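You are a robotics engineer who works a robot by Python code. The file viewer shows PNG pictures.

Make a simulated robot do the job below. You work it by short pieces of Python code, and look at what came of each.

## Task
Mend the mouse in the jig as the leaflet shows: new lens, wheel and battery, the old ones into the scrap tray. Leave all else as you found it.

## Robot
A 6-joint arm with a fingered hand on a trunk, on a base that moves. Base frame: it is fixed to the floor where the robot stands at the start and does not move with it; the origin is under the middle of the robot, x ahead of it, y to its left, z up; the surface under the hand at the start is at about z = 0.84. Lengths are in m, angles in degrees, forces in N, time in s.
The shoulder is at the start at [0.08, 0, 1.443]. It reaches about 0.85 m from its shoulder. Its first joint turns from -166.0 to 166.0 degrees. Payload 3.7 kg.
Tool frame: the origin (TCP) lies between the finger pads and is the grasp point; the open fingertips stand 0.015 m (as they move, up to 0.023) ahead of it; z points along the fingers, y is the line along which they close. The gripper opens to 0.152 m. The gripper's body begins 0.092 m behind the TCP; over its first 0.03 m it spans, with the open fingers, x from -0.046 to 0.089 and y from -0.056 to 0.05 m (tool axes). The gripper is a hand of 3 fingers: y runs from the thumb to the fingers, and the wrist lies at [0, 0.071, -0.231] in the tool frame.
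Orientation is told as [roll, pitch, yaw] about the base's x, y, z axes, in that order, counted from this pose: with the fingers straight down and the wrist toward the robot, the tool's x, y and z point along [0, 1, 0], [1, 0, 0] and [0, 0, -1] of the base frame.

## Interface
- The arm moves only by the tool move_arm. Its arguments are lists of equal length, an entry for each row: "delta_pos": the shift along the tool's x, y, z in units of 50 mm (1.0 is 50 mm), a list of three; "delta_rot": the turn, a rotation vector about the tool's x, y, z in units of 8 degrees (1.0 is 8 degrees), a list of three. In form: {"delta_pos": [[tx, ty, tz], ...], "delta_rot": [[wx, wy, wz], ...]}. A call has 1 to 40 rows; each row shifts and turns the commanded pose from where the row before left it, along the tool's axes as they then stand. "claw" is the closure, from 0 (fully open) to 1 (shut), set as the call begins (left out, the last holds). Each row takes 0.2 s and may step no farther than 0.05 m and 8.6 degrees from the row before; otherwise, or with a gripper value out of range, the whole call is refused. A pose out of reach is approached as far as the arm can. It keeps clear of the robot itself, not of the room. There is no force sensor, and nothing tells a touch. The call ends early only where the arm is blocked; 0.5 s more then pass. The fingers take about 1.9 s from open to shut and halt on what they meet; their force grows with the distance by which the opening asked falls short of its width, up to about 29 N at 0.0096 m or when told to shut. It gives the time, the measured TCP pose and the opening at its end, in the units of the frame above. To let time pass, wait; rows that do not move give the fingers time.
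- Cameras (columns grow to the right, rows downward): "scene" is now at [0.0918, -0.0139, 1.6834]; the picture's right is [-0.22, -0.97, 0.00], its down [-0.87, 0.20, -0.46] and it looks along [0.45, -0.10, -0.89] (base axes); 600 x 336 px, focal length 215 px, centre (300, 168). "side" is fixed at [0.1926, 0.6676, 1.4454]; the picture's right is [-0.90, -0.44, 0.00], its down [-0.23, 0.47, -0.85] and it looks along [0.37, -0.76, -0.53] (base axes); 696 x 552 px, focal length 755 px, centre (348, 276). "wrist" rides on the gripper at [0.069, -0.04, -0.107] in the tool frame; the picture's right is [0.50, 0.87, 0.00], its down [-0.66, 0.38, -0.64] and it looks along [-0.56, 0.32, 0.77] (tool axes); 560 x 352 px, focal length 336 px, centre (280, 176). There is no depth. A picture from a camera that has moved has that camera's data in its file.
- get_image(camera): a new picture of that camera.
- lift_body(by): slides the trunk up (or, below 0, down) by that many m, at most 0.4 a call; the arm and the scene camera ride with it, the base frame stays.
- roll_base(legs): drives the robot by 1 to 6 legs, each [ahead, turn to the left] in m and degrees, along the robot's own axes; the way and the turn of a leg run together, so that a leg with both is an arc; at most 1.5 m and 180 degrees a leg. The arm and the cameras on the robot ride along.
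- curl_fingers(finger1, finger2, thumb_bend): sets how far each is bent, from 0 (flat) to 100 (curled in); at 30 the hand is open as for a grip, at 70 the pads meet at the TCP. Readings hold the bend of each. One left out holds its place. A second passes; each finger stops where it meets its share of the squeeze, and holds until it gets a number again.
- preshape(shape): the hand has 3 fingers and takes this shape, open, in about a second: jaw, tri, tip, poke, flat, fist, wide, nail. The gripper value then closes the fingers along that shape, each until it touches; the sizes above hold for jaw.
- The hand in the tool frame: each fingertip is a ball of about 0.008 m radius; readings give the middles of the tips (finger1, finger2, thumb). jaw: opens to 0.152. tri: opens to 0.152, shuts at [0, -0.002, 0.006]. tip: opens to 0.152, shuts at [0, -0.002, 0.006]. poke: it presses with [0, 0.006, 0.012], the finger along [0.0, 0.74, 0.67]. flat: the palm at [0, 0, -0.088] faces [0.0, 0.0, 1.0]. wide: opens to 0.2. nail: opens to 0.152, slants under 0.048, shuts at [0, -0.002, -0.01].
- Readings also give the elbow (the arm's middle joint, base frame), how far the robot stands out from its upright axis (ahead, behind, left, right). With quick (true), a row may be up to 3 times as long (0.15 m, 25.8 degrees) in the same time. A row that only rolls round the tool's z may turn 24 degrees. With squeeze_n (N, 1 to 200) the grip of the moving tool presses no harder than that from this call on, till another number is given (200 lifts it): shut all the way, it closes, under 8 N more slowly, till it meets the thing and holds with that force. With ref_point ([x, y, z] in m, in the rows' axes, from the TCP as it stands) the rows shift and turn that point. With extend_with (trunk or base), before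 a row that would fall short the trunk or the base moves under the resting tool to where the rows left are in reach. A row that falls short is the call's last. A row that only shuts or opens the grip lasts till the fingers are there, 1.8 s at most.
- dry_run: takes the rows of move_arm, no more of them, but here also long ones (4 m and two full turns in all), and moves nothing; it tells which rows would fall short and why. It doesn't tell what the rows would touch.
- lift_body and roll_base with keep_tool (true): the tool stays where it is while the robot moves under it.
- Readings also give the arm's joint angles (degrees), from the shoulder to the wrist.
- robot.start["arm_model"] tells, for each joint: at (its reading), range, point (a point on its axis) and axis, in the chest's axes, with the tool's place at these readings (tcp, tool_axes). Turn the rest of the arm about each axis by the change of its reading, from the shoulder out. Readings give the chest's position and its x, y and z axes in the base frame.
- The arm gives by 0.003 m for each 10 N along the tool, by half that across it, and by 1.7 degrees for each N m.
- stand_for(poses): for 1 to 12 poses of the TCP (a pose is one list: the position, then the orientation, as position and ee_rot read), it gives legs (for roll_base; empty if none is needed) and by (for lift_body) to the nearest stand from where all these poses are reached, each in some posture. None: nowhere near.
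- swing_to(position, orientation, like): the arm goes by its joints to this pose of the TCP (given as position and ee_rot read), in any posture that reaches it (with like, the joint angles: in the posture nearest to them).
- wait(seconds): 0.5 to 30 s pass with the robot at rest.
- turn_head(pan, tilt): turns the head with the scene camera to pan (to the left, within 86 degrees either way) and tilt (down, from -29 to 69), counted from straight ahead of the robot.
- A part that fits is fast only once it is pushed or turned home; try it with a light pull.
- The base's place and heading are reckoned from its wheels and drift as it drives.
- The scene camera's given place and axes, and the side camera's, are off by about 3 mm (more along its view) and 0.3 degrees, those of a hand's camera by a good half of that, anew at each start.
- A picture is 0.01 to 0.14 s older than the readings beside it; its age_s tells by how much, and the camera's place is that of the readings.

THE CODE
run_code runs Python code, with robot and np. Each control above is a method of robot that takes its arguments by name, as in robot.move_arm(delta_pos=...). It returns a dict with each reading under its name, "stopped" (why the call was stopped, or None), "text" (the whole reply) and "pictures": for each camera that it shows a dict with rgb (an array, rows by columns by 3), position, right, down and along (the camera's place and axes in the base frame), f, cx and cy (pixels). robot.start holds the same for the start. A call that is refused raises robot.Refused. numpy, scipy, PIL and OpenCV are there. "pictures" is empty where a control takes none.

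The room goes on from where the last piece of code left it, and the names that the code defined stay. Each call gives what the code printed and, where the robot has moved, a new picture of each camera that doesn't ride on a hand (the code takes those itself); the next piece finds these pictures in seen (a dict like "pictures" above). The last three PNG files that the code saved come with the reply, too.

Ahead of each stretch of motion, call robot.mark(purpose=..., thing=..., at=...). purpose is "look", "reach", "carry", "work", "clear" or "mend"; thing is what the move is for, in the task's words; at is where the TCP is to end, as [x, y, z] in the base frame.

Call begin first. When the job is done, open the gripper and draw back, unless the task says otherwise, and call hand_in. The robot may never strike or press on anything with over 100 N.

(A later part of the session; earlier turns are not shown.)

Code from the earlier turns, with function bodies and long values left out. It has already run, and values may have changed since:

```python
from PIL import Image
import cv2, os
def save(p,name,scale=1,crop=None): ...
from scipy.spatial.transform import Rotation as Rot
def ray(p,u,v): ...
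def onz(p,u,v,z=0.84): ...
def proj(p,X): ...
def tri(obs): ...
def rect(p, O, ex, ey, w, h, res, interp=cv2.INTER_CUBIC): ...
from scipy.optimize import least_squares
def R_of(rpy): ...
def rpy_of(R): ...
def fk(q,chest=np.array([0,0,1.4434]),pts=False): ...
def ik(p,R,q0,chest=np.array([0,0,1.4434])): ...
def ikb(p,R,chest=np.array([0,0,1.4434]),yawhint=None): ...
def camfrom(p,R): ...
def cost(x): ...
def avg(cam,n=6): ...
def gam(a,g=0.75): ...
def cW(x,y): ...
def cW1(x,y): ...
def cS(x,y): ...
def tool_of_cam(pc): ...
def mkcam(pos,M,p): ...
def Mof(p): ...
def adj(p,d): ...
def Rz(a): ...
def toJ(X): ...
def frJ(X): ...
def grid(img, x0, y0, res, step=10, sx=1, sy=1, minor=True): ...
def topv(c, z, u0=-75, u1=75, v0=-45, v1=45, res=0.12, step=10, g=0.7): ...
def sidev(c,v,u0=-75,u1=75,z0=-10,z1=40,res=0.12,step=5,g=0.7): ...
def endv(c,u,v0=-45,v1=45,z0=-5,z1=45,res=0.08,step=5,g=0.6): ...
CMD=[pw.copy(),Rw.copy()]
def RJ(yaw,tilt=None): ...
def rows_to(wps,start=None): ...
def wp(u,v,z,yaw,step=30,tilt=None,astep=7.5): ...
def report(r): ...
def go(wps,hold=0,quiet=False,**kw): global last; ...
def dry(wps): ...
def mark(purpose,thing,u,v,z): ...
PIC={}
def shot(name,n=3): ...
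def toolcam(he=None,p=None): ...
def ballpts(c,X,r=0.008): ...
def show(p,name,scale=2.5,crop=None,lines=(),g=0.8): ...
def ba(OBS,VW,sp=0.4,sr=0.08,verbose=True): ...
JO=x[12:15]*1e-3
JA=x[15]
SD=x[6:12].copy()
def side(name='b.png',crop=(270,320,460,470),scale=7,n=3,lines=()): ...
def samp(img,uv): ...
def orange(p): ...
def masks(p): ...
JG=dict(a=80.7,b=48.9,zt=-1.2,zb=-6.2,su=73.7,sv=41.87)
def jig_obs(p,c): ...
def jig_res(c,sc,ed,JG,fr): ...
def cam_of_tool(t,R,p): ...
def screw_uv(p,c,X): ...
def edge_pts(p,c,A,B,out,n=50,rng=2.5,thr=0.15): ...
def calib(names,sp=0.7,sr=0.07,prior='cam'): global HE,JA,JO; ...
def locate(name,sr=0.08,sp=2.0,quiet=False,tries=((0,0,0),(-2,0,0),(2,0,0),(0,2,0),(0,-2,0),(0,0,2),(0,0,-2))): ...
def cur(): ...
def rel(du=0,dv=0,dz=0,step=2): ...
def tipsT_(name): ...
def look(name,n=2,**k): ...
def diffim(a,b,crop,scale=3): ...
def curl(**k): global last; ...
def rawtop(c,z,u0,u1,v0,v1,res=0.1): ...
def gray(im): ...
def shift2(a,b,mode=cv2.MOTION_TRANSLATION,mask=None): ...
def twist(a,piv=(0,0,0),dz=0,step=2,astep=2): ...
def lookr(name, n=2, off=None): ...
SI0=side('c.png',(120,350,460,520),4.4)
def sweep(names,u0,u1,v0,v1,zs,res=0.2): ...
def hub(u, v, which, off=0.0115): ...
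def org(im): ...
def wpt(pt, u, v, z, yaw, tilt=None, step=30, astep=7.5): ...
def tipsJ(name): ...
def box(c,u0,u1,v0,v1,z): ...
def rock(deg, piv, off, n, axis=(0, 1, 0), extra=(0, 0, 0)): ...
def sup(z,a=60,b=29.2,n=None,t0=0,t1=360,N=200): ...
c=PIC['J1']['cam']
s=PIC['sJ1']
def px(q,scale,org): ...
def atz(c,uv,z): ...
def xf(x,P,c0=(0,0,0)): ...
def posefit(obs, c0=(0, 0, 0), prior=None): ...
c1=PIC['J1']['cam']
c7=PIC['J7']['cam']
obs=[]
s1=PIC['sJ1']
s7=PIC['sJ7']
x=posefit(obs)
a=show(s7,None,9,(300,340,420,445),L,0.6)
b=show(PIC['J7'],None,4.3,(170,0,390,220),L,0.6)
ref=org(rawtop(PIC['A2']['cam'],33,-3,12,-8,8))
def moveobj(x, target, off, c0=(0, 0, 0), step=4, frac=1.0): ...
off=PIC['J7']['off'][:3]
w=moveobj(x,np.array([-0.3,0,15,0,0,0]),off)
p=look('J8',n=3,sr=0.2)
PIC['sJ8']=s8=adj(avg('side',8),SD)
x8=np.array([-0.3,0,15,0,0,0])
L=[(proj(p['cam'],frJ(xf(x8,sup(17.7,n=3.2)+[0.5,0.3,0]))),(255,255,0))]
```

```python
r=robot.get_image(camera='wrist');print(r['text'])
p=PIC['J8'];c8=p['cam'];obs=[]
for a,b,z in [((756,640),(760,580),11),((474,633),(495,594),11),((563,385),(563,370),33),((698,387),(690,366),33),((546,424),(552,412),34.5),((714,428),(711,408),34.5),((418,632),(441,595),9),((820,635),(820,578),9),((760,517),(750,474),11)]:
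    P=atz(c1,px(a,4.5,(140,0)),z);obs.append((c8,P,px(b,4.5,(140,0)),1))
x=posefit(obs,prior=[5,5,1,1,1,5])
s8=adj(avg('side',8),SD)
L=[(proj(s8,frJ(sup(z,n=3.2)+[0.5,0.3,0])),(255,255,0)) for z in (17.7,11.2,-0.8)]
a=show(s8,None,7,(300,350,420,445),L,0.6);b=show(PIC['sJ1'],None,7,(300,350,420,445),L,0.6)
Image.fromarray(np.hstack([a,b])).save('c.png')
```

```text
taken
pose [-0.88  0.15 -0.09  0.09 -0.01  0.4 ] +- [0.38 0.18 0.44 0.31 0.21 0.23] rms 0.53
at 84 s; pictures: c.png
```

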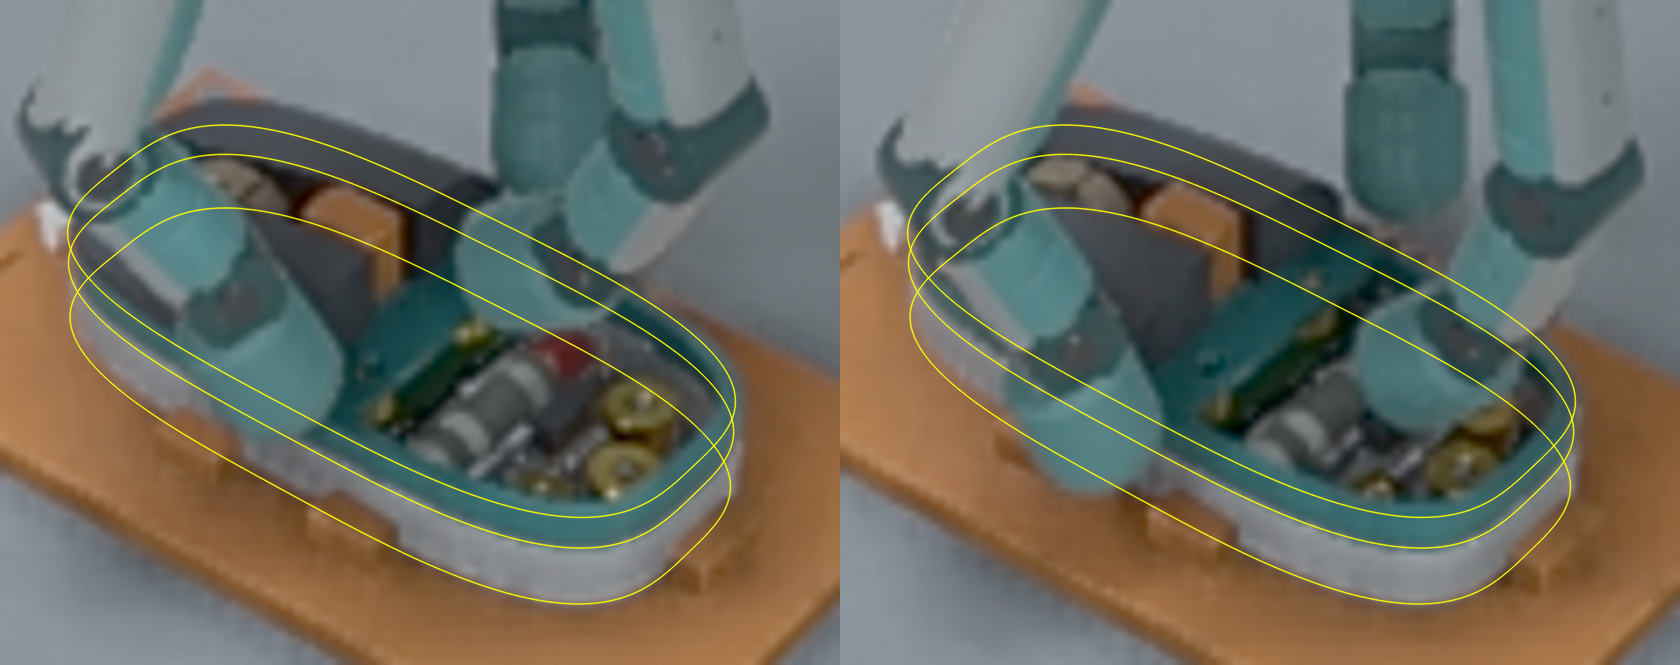

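```python
mark('mend','base',-27.2,-0.9,20.8)
curl(finger1=50,finger2=70,thumb_bend=50)
go([wp(-25.1,-0.9,32.5,-120.2,8,(0,22,0),5),wp(-25.1,-0.9,30.3,-120.2,3,(0,22,0)),wp(-27.2,-0.9,20.8,-120.2,3.3,(0,22,0))])
OFF=np.array([1.3,1.3,7.8])
p=look('K0',sr=0.2);print(tipsJ('K0').round(1))
c=p['cam'];t,R=p['tool']
show(p,'a.png',4,(110,20,450,240),[(ballpts(c,t+R@np.array(f)),(255,255,0)) for f in p['read']['fingertips']],0.6)
PIC['sK0']=s=side('b.png',crop=(300,340,440,450),scale=10,n=6)
```

```text
t 85.0 stop None | cmdJ [-22.7   1.   39.9] measJ [-22.7   0.4  39.7] rot err [ 0.1 -0.   0.2] 
  grip 0.0651 fingers bend [50.0, 70.0, 50.0] tip r [45.8  8.2 46. ] tip z [6.6 6.8 6. ] 
  q [-1.7, 13.1, 0.0, 98.6, 27.7, -90.4, 144.3] chest [-0.0006, -0.0001, 1.3847]
t 86.9 stop None | cmdJ [-27.2  -0.9  20.8] measJ [-24.9   0.1  25.5] rot err [ 0.  -0.1 -0.1] 
  grip 0.0651 fingers bend [50.0, 70.0, 49.0] tip r [45.8  8.3 45.6] tip z [6.6 5.1 5.3] 
  q [0.9, 20.2, 0.0, 82.9, 33.1, -94.2, 142.9] chest [-0.0016, 0.0003, 1.3851]
K0 cmd [-27.2  -0.9  20.8] true [-25.76   0.42  25.03] true-cmd [1.44 1.32 4.23] rot [-0.04  0.05 -0.  ] n 0 45 rms 0.33
[[-7.4, -39.4, 10.5], [-35.4, 0.9, 23.4], [-6.3, 39.7, 11.4]]
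[[ -7.4 -39.4  10.5]
 [-35.4   0.9  23.4]
 [ -6.3  39.7  11.4]]
at 88 s; pictures: scene, side, a.png, b.png
```

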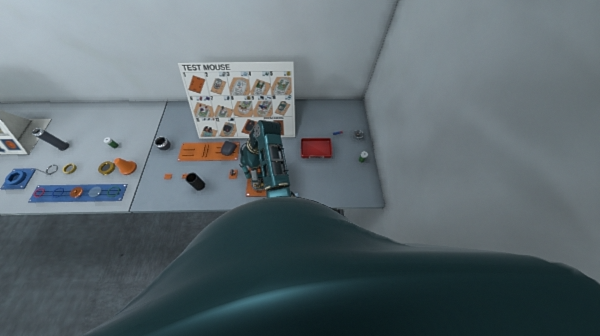

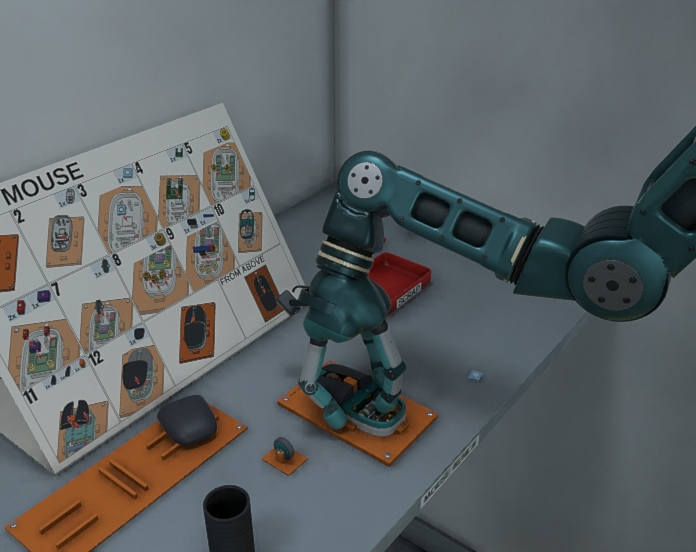

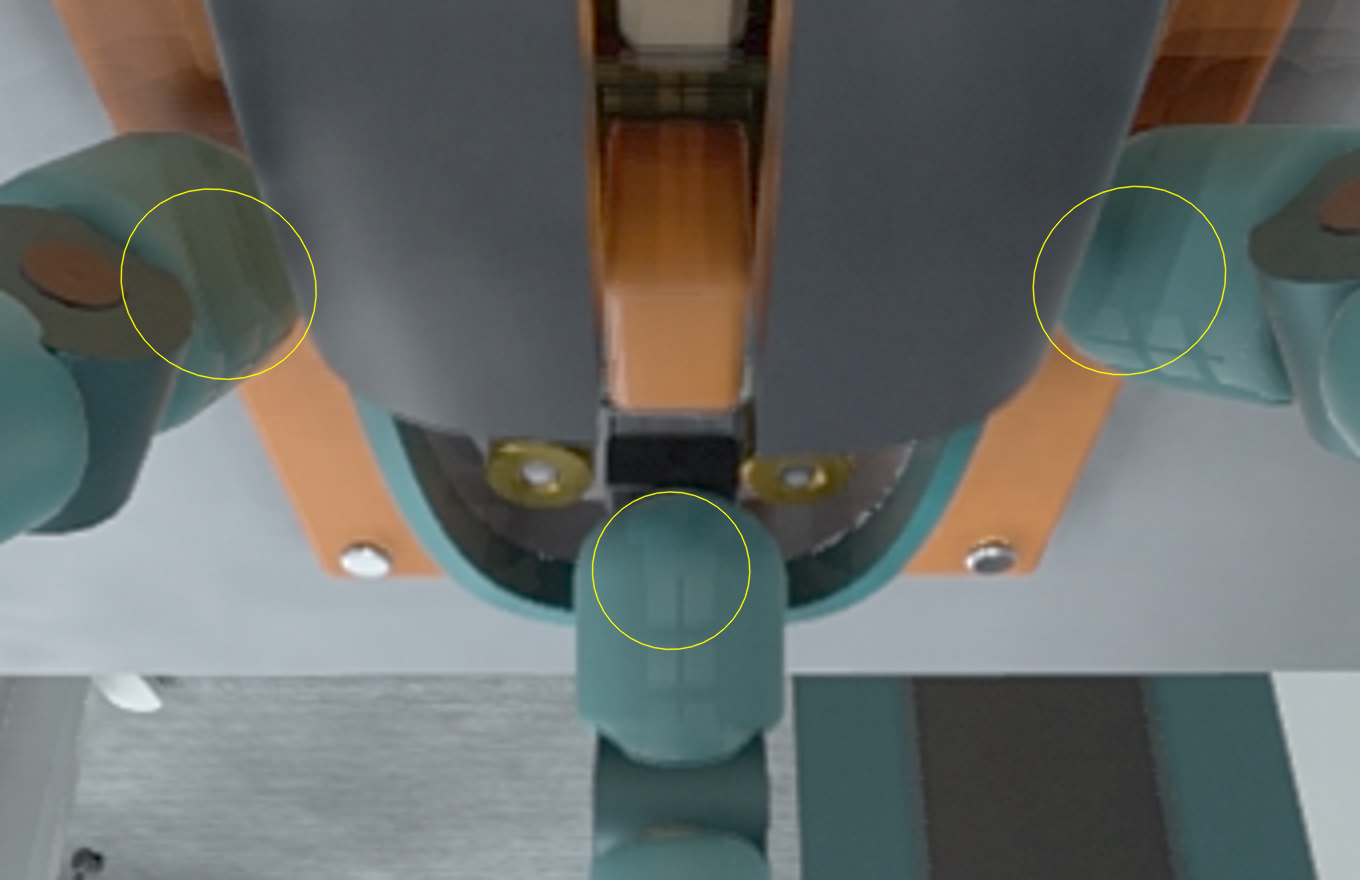

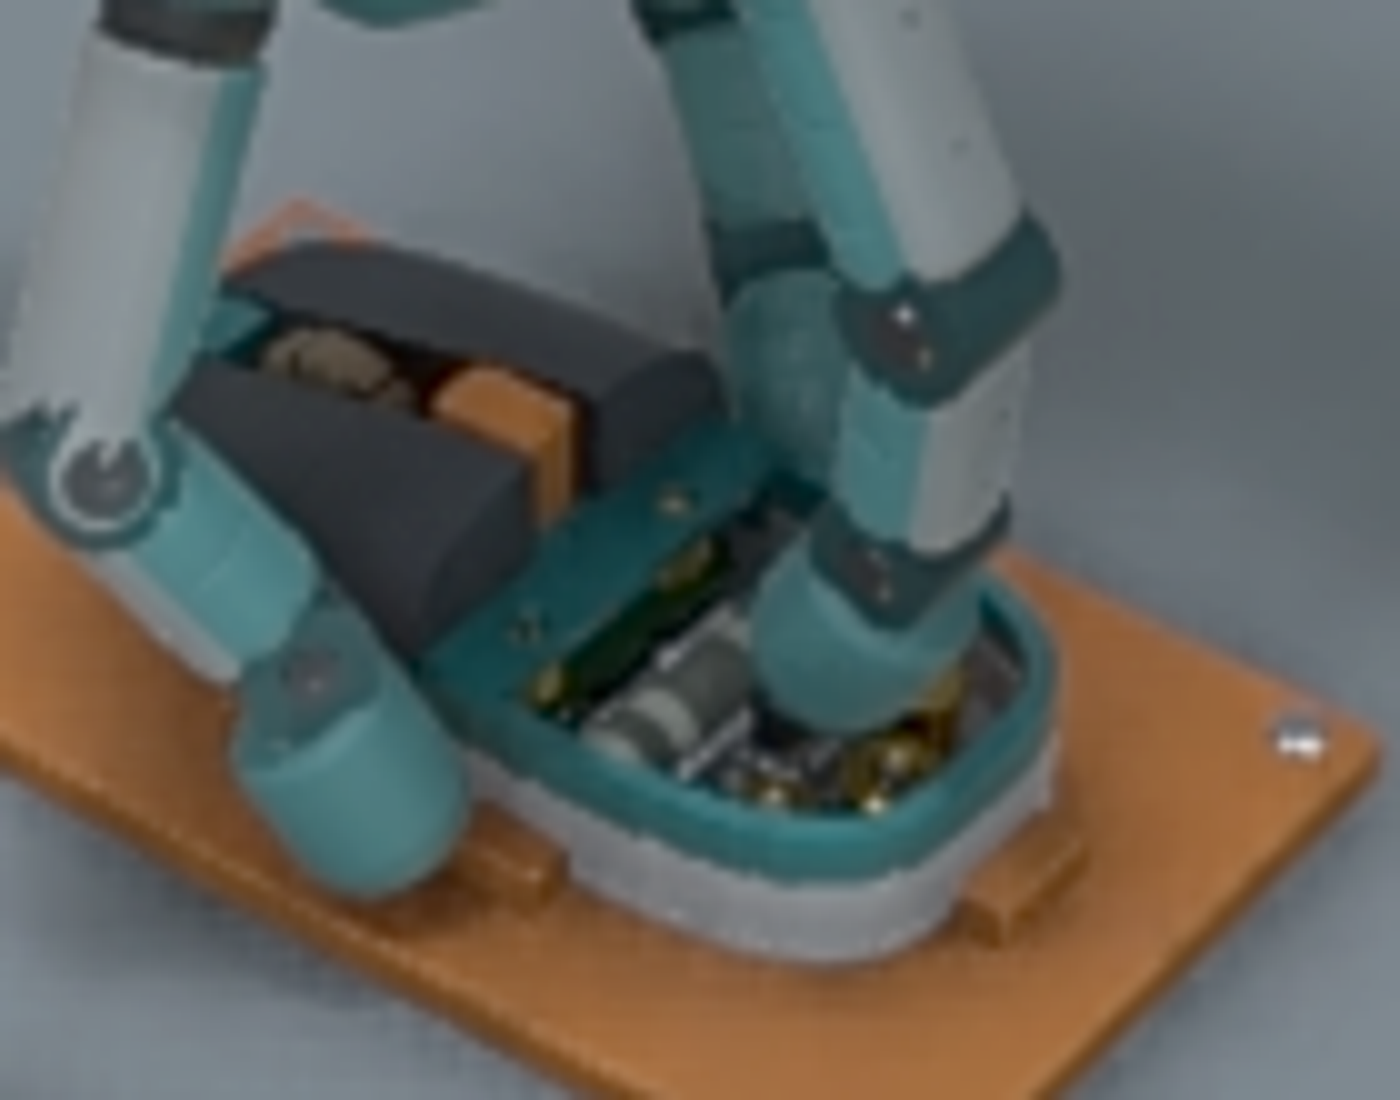

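```python
W_=rock(-6.5,(-38,0.5,13),(1.44,1.32,4.23),3,extra=(-0.3,0,-3))
print([toJ(w[0]).round(1) for w in W_])
mark('reach','frame',*toJ(W_[-1][0]))
go(W_)
OFF=np.array([1.2,1.3,7])
p=look('K1',sr=0.2);print(tipsJ('K1').round(1))
c=p['cam'];t,R=p['tool']
show(p,'a.png',4,(110,20,450,240),[(ballpts(c,t+R@np.array(f)),(255,255,0)) for f in p['read']['fingertips']],0.6)
PIC['sK1']=s=side('b.png',crop=(300,340,440,450),scale=10,n=6)
```

```text
[array([-27.8,  -0.9,  20.3]), array([-28.3,  -0.9,  19.7]), array([-28.9,  -0.9,  19.1])]
t 88.6 stop None | cmdJ [-28.9  -0.9  19.1] measJ [-28.4   0.3  27.3] rot err [ 0.2 -0.1 -0. ] 
  grip 0.0654 fingers bend [50.0, 71.0, 50.0] tip r [45.8  6.9 47.1] tip z [6.6 4.9 6.3] 
  q [0.1, 15.4, 0.0, 91.3, 31.5, -91.6, 142.0] chest [-0.0027, -0.0011, 1.3844]
K1 cmd [-28.9  -0.9  19.1] true [-29.39   0.38  25.58] true-cmd [-0.45  1.28  6.47] rot [ 0.12  0.08 -0.11] n 0 49 rms 0.96
[[-9.5, -39.5, 13.1], [-37.3, 0.5, 22.7], [-7.8, 40.9, 13.1]]
[[ -9.5 -39.5  13.1]
 [-37.3   0.5  22.7]
 [ -7.8  40.9  13.1]]
at 98 s; pictures: scene, side, a.png, b.png
```

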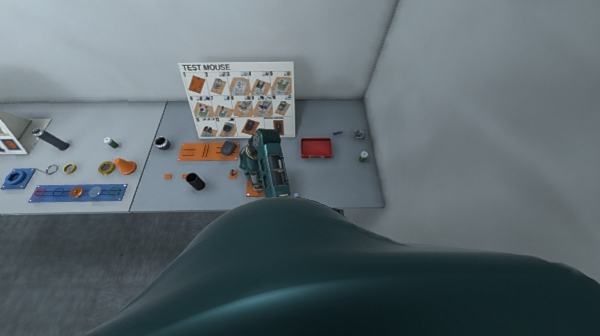

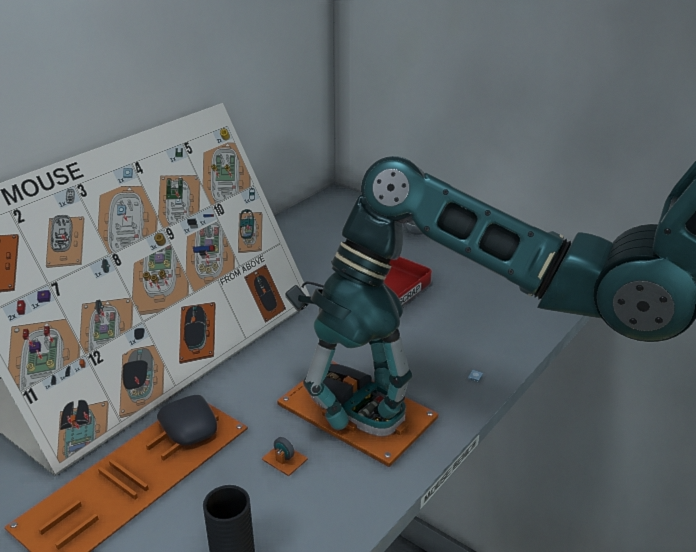

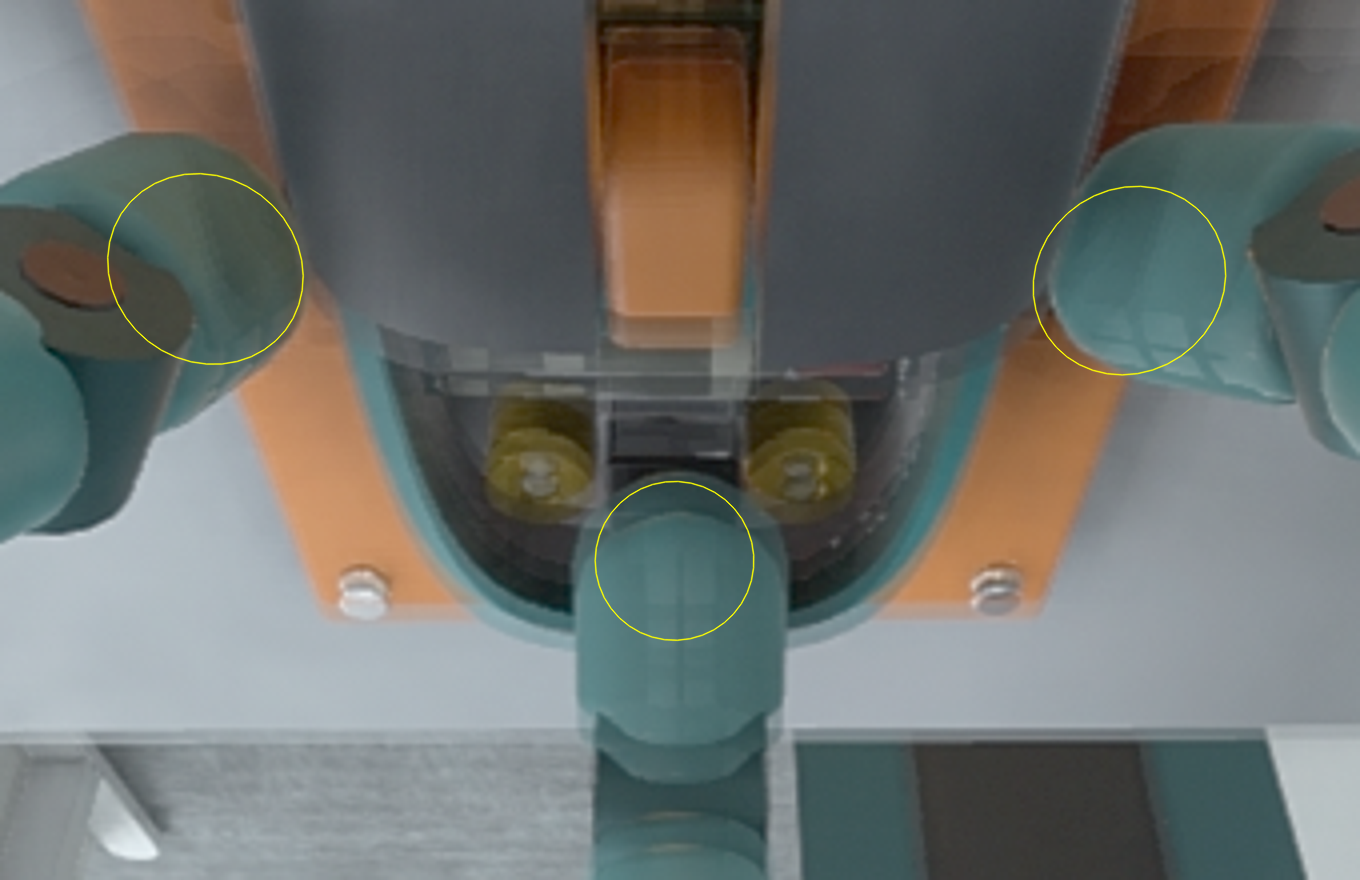

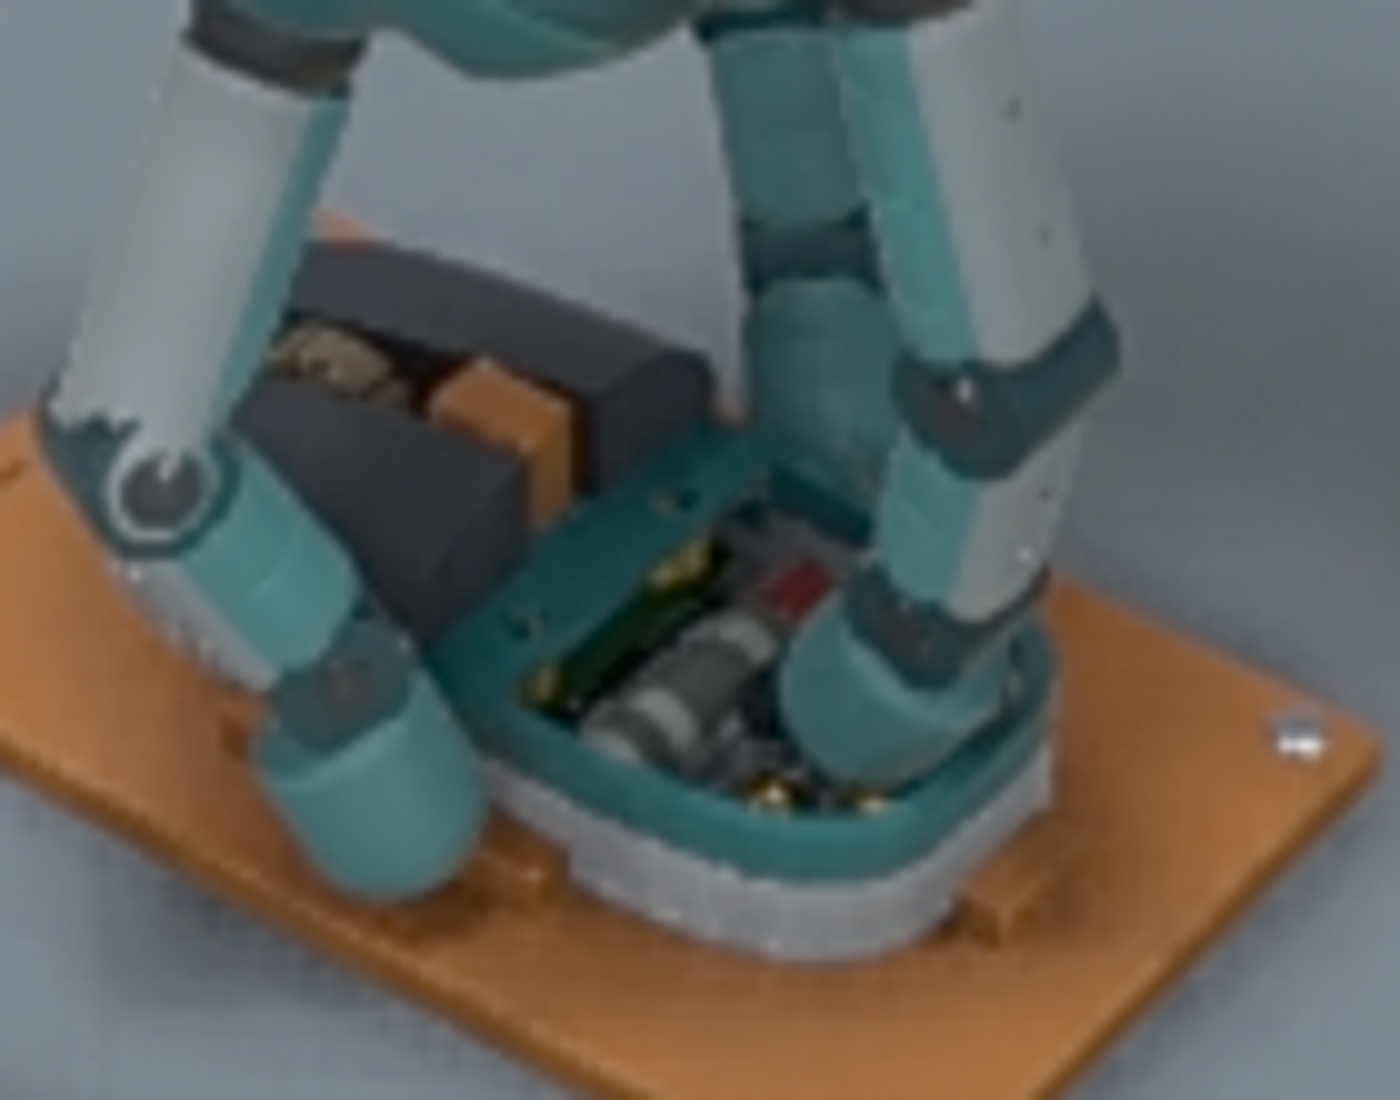

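```python
OFF=np.array([-0.8,1.3,3])
p=look('K2',n=1,sr=0.2);print(tipsJ('K2').round(1))
c=p['cam'];t,R=p['tool']
show(p,'a.png',4,(110,20,450,260),[(ballpts(c,t+R@np.array(f)),(255,255,0)) for f in p['read']['fingertips']],0.6)
PIC['sK2']=s=adj(avg('side',3),SD)
L=[(ballpts(s,t+R@np.array(f)),(255,255,0)) for f in p['read']['fingertips']]
show(s,'b.png',13,(320,370,420,445),L,0.55)
```

```text
K2 cmd [-28.9  -0.9  19.1] true [-29.25   0.48  22.54] true-cmd [-0.31  1.38  3.43] rot [ 0.05 -0.16 -0.17] n 0 50 rms 0.31
[[-9.4, -39.4, 10.2], [-37.2, 0.6, 19.6], [-7.6, 40.9, 10.1]]
[[ -9.4 -39.4  10.2]
 [-37.2   0.6  19.6]
 [ -7.6  40.9  10.1]]
at 106 s; pictures: a.png, b.png
```

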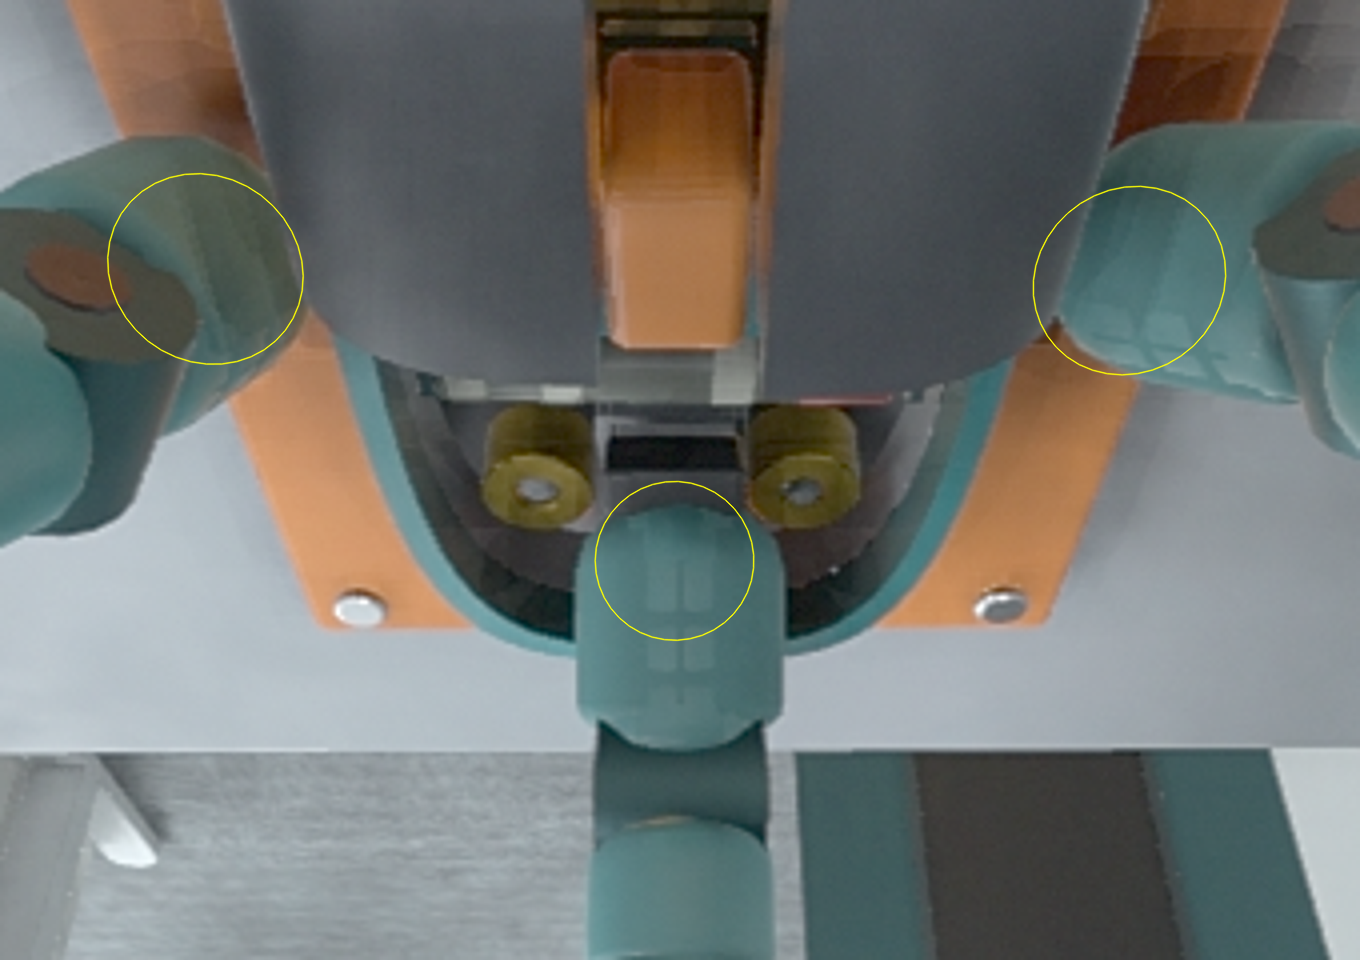

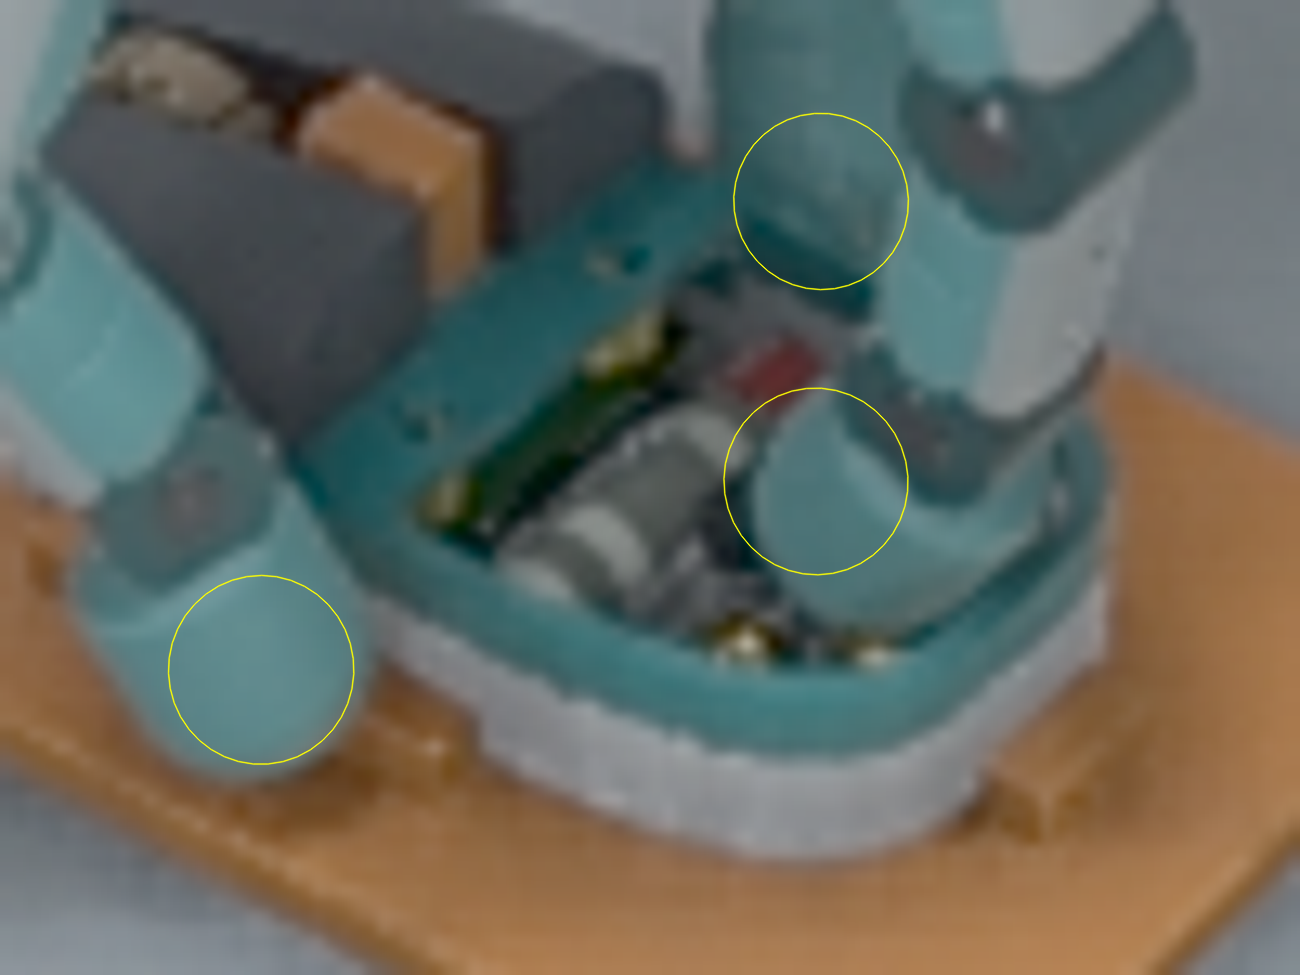

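```python
mark('mend','frame',-22.3,-1,15.5)
go([rel(0,0,9,6),wp(-23.5,-1,33.5,-120.2,6,(0,0,0),6)])
curl(finger2=78)
go([wp(-22.5,-1,23,-120.2,6),wp(-22.5,-1,15.5,-120.2,3)])
OFF=np.array([-0.8,1.3,4])
p=look('K3',n=1,sr=0.2);print(tipsJ('K3').round(1))
c=p['cam'];t,R=p['tool']
show(p,'a.png',4,(110,20,450,260),[(ballpts(c,t+R@np.array(f)),(255,255,0)) for f in p['read']['fingertips']],0.6)
PIC['sK3']=s=adj(avg('side',2),SD)
L=[(ballpts(s,t+R@np.array(f)),(255,255,0)) for f in p['read']['fingertips']]
show(s,'b.png',13,(320,370,420,445),L,0.55)
```

```text
t 107.9 stop None | cmdJ [-23.5  -1.   33.5] measJ [-27.7  -0.8  32.8] rot err [-0.2  0.7  0.1] 
  grip 0.0659 fingers bend [50.0, 68.0, 50.0] tip r [45.8  9.1 47.1] tip z [6.6 9.1 6.3] 
  q [-2.0, 6.0, 0.0, 105.8, 27.8, -83.1, 137.9] chest [-0.0022, -0.0009, 1.3851]
t 108.7 stop None | cmdJ [-23.5  -1.   33.5] measJ [-26.5  -1.7  32.9] rot err [-0.2  0.4 -0.1] 
  grip 0.0659 fingers bend [50.0, 68.0, 50.0] tip r [45.8 12.2 47.1] tip z [6.6 7.7 6.3] 
  q [-2.0, 5.9, 0.0, 105.8, 27.7, -82.8, 137.8] chest [-0.0007, 0.0004, 1.3853]
t 110.0 stop None | cmdJ [-22.5  -1.   15.5] measJ [-26.4  -0.1  20.5] rot err [ 0.1  0.3 -0. ] 
  grip 0.0659 fingers bend [50.0, 69.0, 50.0] tip r [45.8 12.6 47.1] tip z [6.6 4.1 6.3] 
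  q [-2.1, 5.7, 0.0, 102.9, 28.1, -80.1, 136.5] chest [-0.0041, -0.0, 1.3845]
K3 cmd [-22.5  -1.   15.5] true [-23.3    0.84  19.54] true-cmd [-0.8   1.84  4.04] rot [ 0.    0.33 -0.18] n 0 46 rms 0.68
[[-0.9, -39.1, 12.8], [-35.9, 1.5, 15.5], [0.8, 41.3, 13.1]]
[[ -0.9 -39.1  12.8]
 [-35.9   1.5  15.5]
 [  0.8  41.3  13.1]]
at 110 s; pictures: scene, side, a.png, b.png
```

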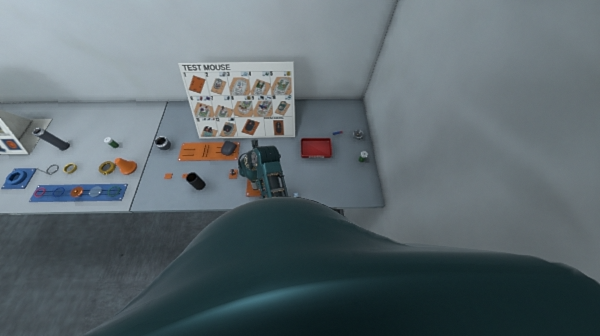

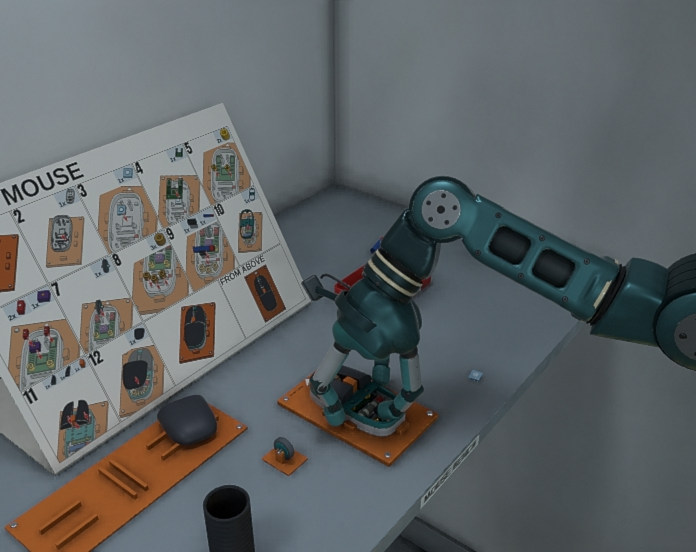

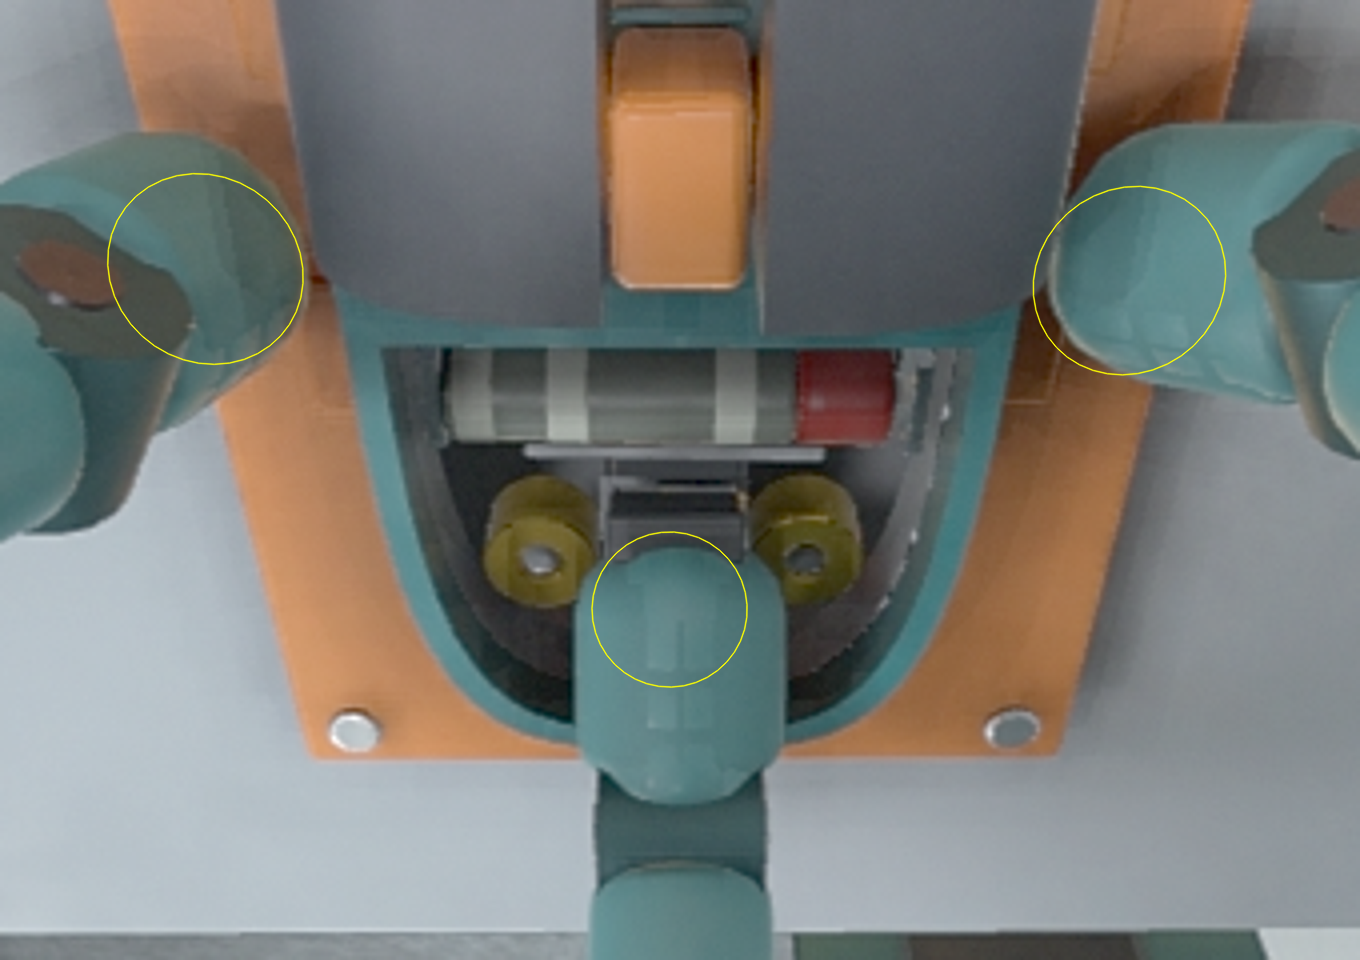

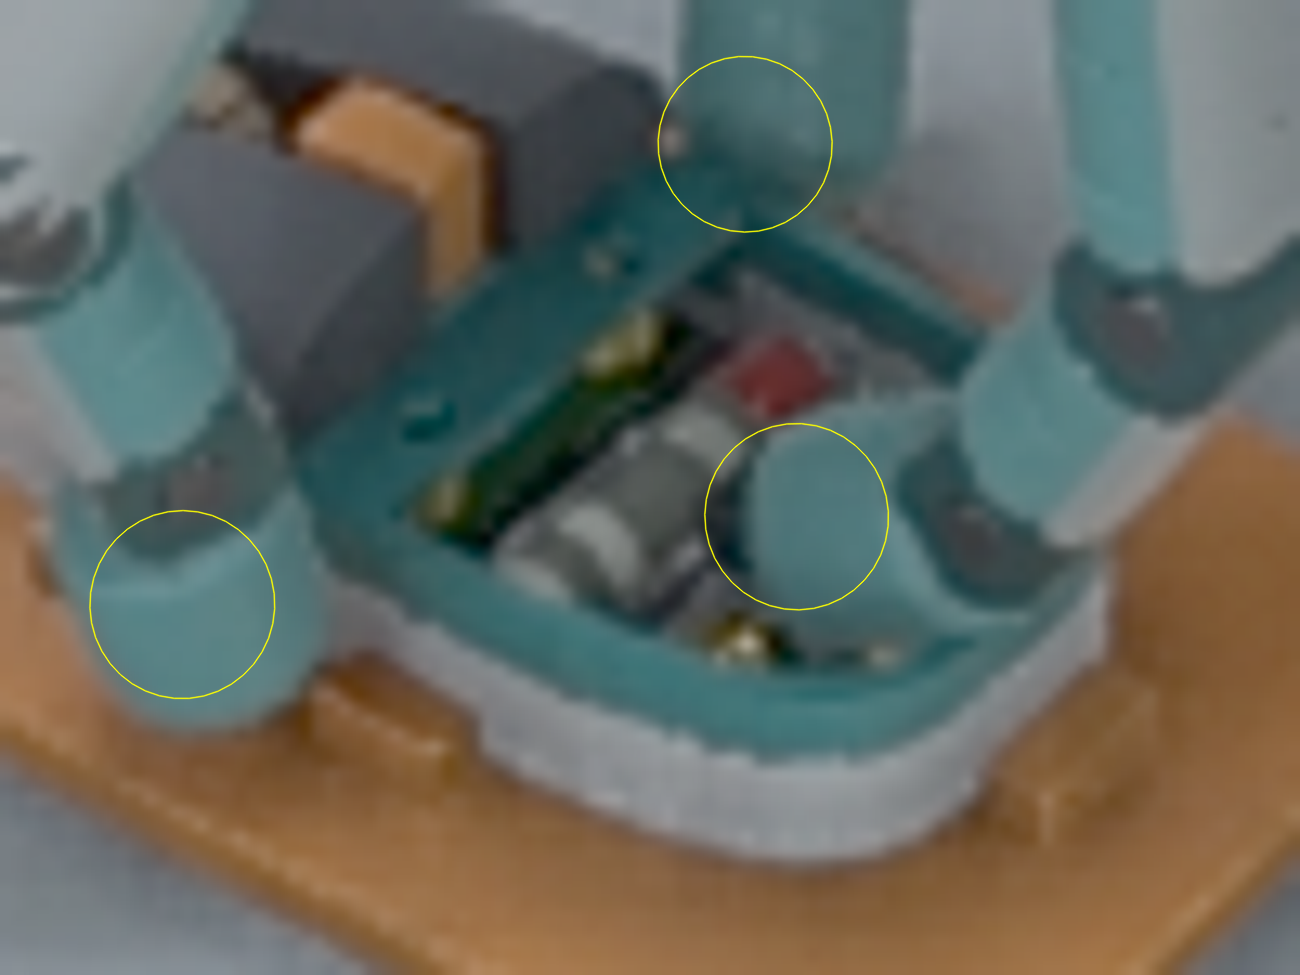

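```python
mark('mend','frame',-25,-1,38)
go([wp(-26,-1,22,-120.2,4),wp(-27,-1,32,-120.2,5),wp(-25,-1,39,-120.2,5)])
OFF=np.array([-0.8,1.3,-0.8])
p=look('K4',n=2,sr=0.1);print(tipsJ('K4').round(1))
c=p['cam'];t,R=p['tool']
a=show(p,None,6,(200,70,360,200),(),0.5);b=show(PIC['I1'],None,6,(200,70,360,200),(),0.5)
Image.fromarray(np.hstack([a,b])).save('a.png')
PIC['sK4']=s=adj(avg('side',5),SD)
a=show(s,None,12,(345,385,415,435),(),0.55);b=show(SI0,None,12,(345,385,415,435),(),0.55)
Image.fromarray(np.hstack([a,b])).save('b.png')
```

```text
t 111.8 stop None | cmdJ [-25.  -1.  39.] measJ [-22.6  -0.6  37.8] rot err [-0.1  0.1 -0.1] 
  grip 0.0659 fingers bend [50.0, 75.0, 50.0] tip r [45.8  3.9 47.1] tip z [ 6.6 -2.6  6.3] 
  q [-2.2, 6.1, 0.0, 106.9, 27.5, -83.5, 138.4] chest [0.0014, 0.001, 1.3847]
K4 cmd [-25.  -1.  39.] true [-25.75   0.55  37.92] true-cmd [-0.75  1.55 -1.08] rot [-0.08  0.03 -0.14] n 2 70 rms 0.48
[[-3.3, -39.3, 31.4], [-29.6, 1.4, 40.5], [-1.6, 41.0, 31.5]]
[[ -3.3 -39.3  31.4]
 [-29.6   1.4  40.5]
 [ -1.6  41.   31.5]]
at 114 s; pictures: scene, side, a.png, b.png
```

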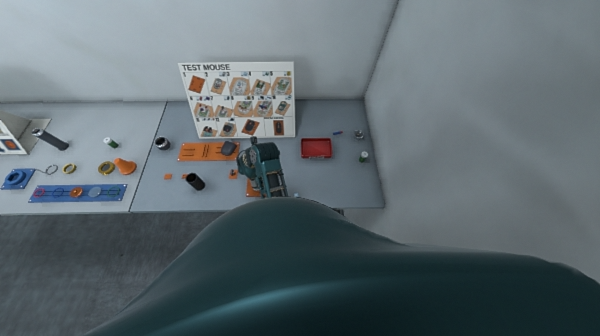

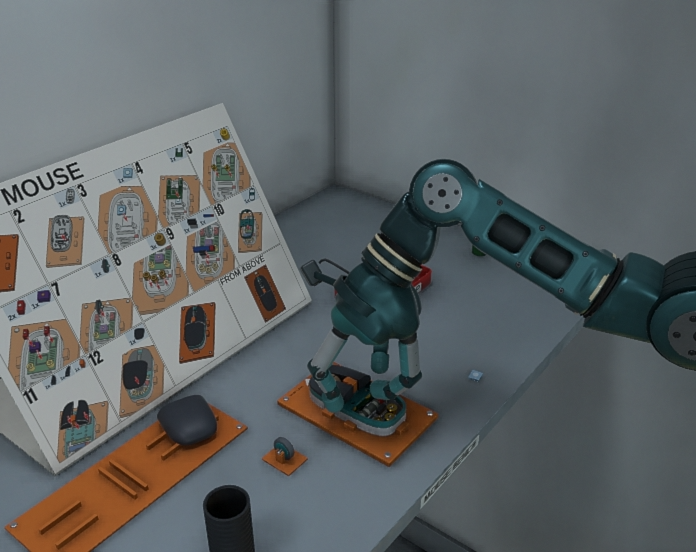

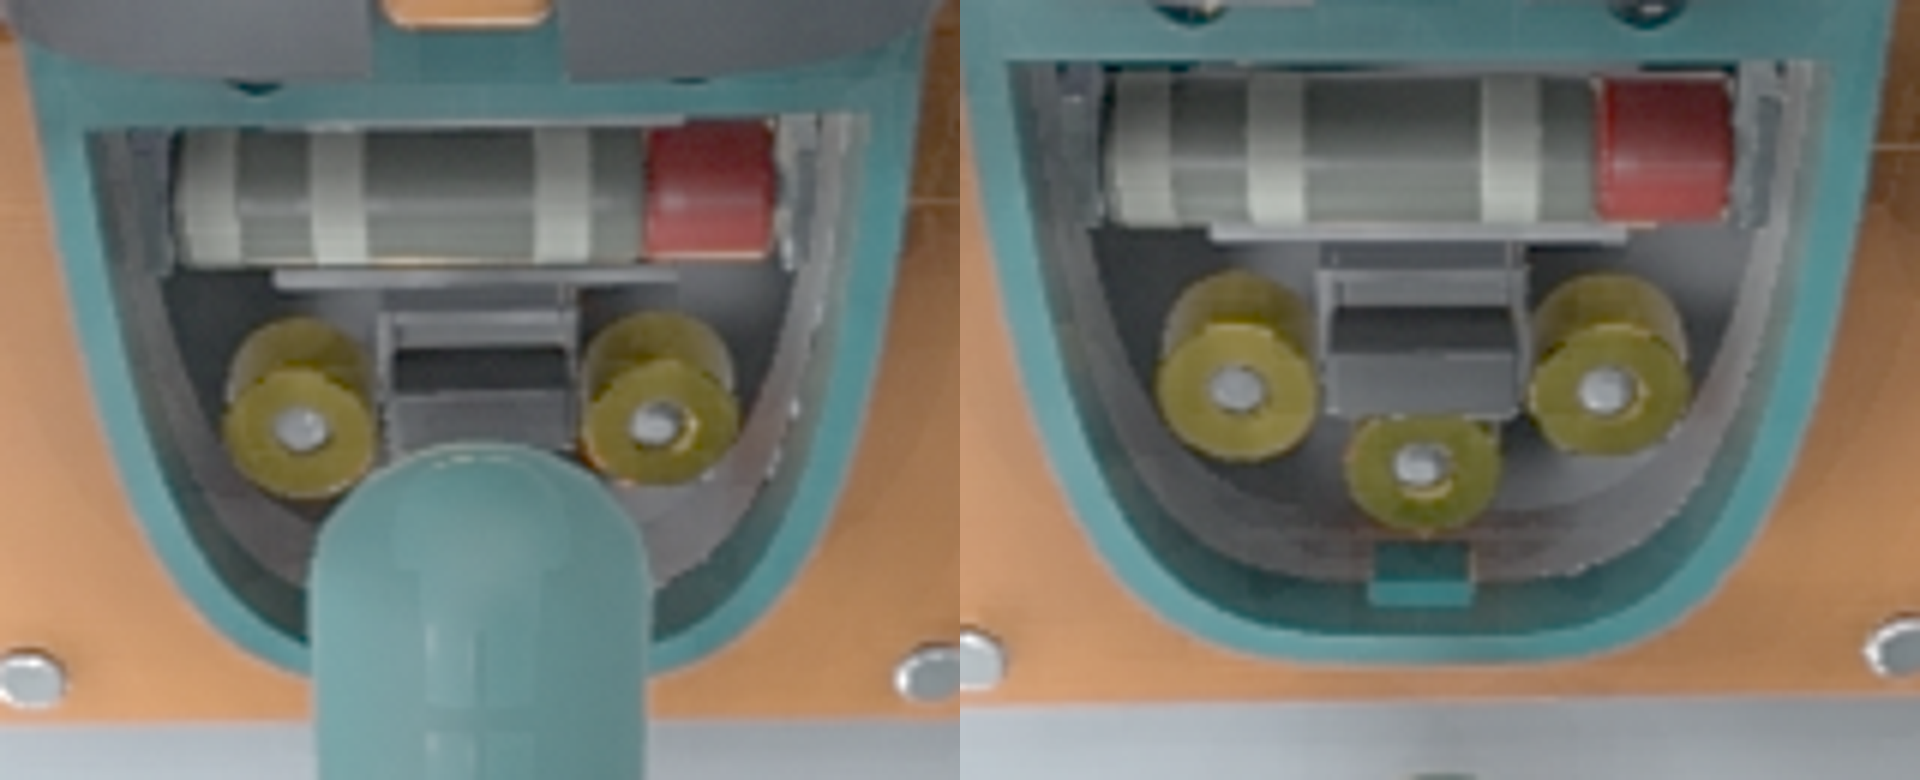

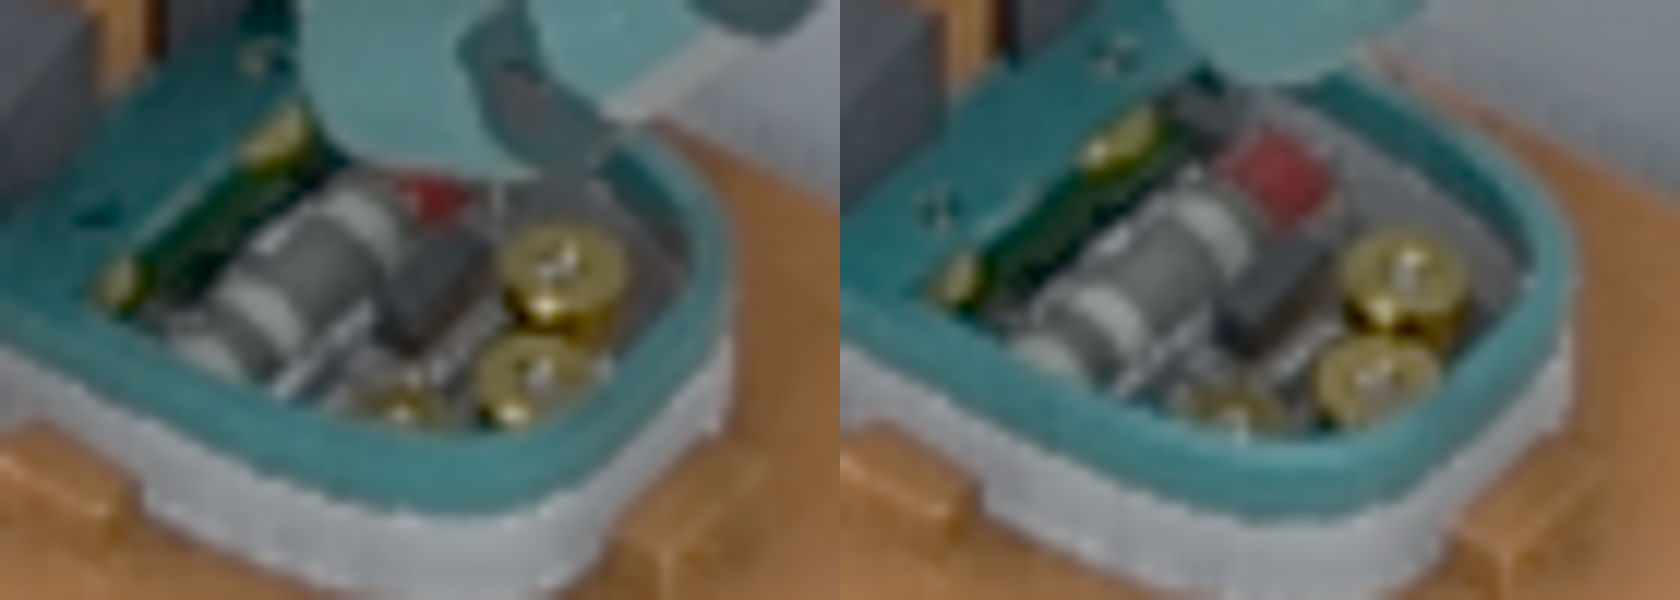

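```python
ims=[]
for k in ['A2','B0','F0','G4','I1','I5','J8','K4']:
    im=topv(PIC[k]['cam'],33,-4,24,-10,10,0.06,2,0.7)
    im=cv2.putText(im.copy(),k,(5,325),0,0.9,(255,255,255),2);ims.append(im)
Image.fromarray(np.vstack([np.hstack(ims[i:i+2]) for i in (0,2,4,6)])).save('a.png')
```

```text
at 114 s; pictures: a.png
```

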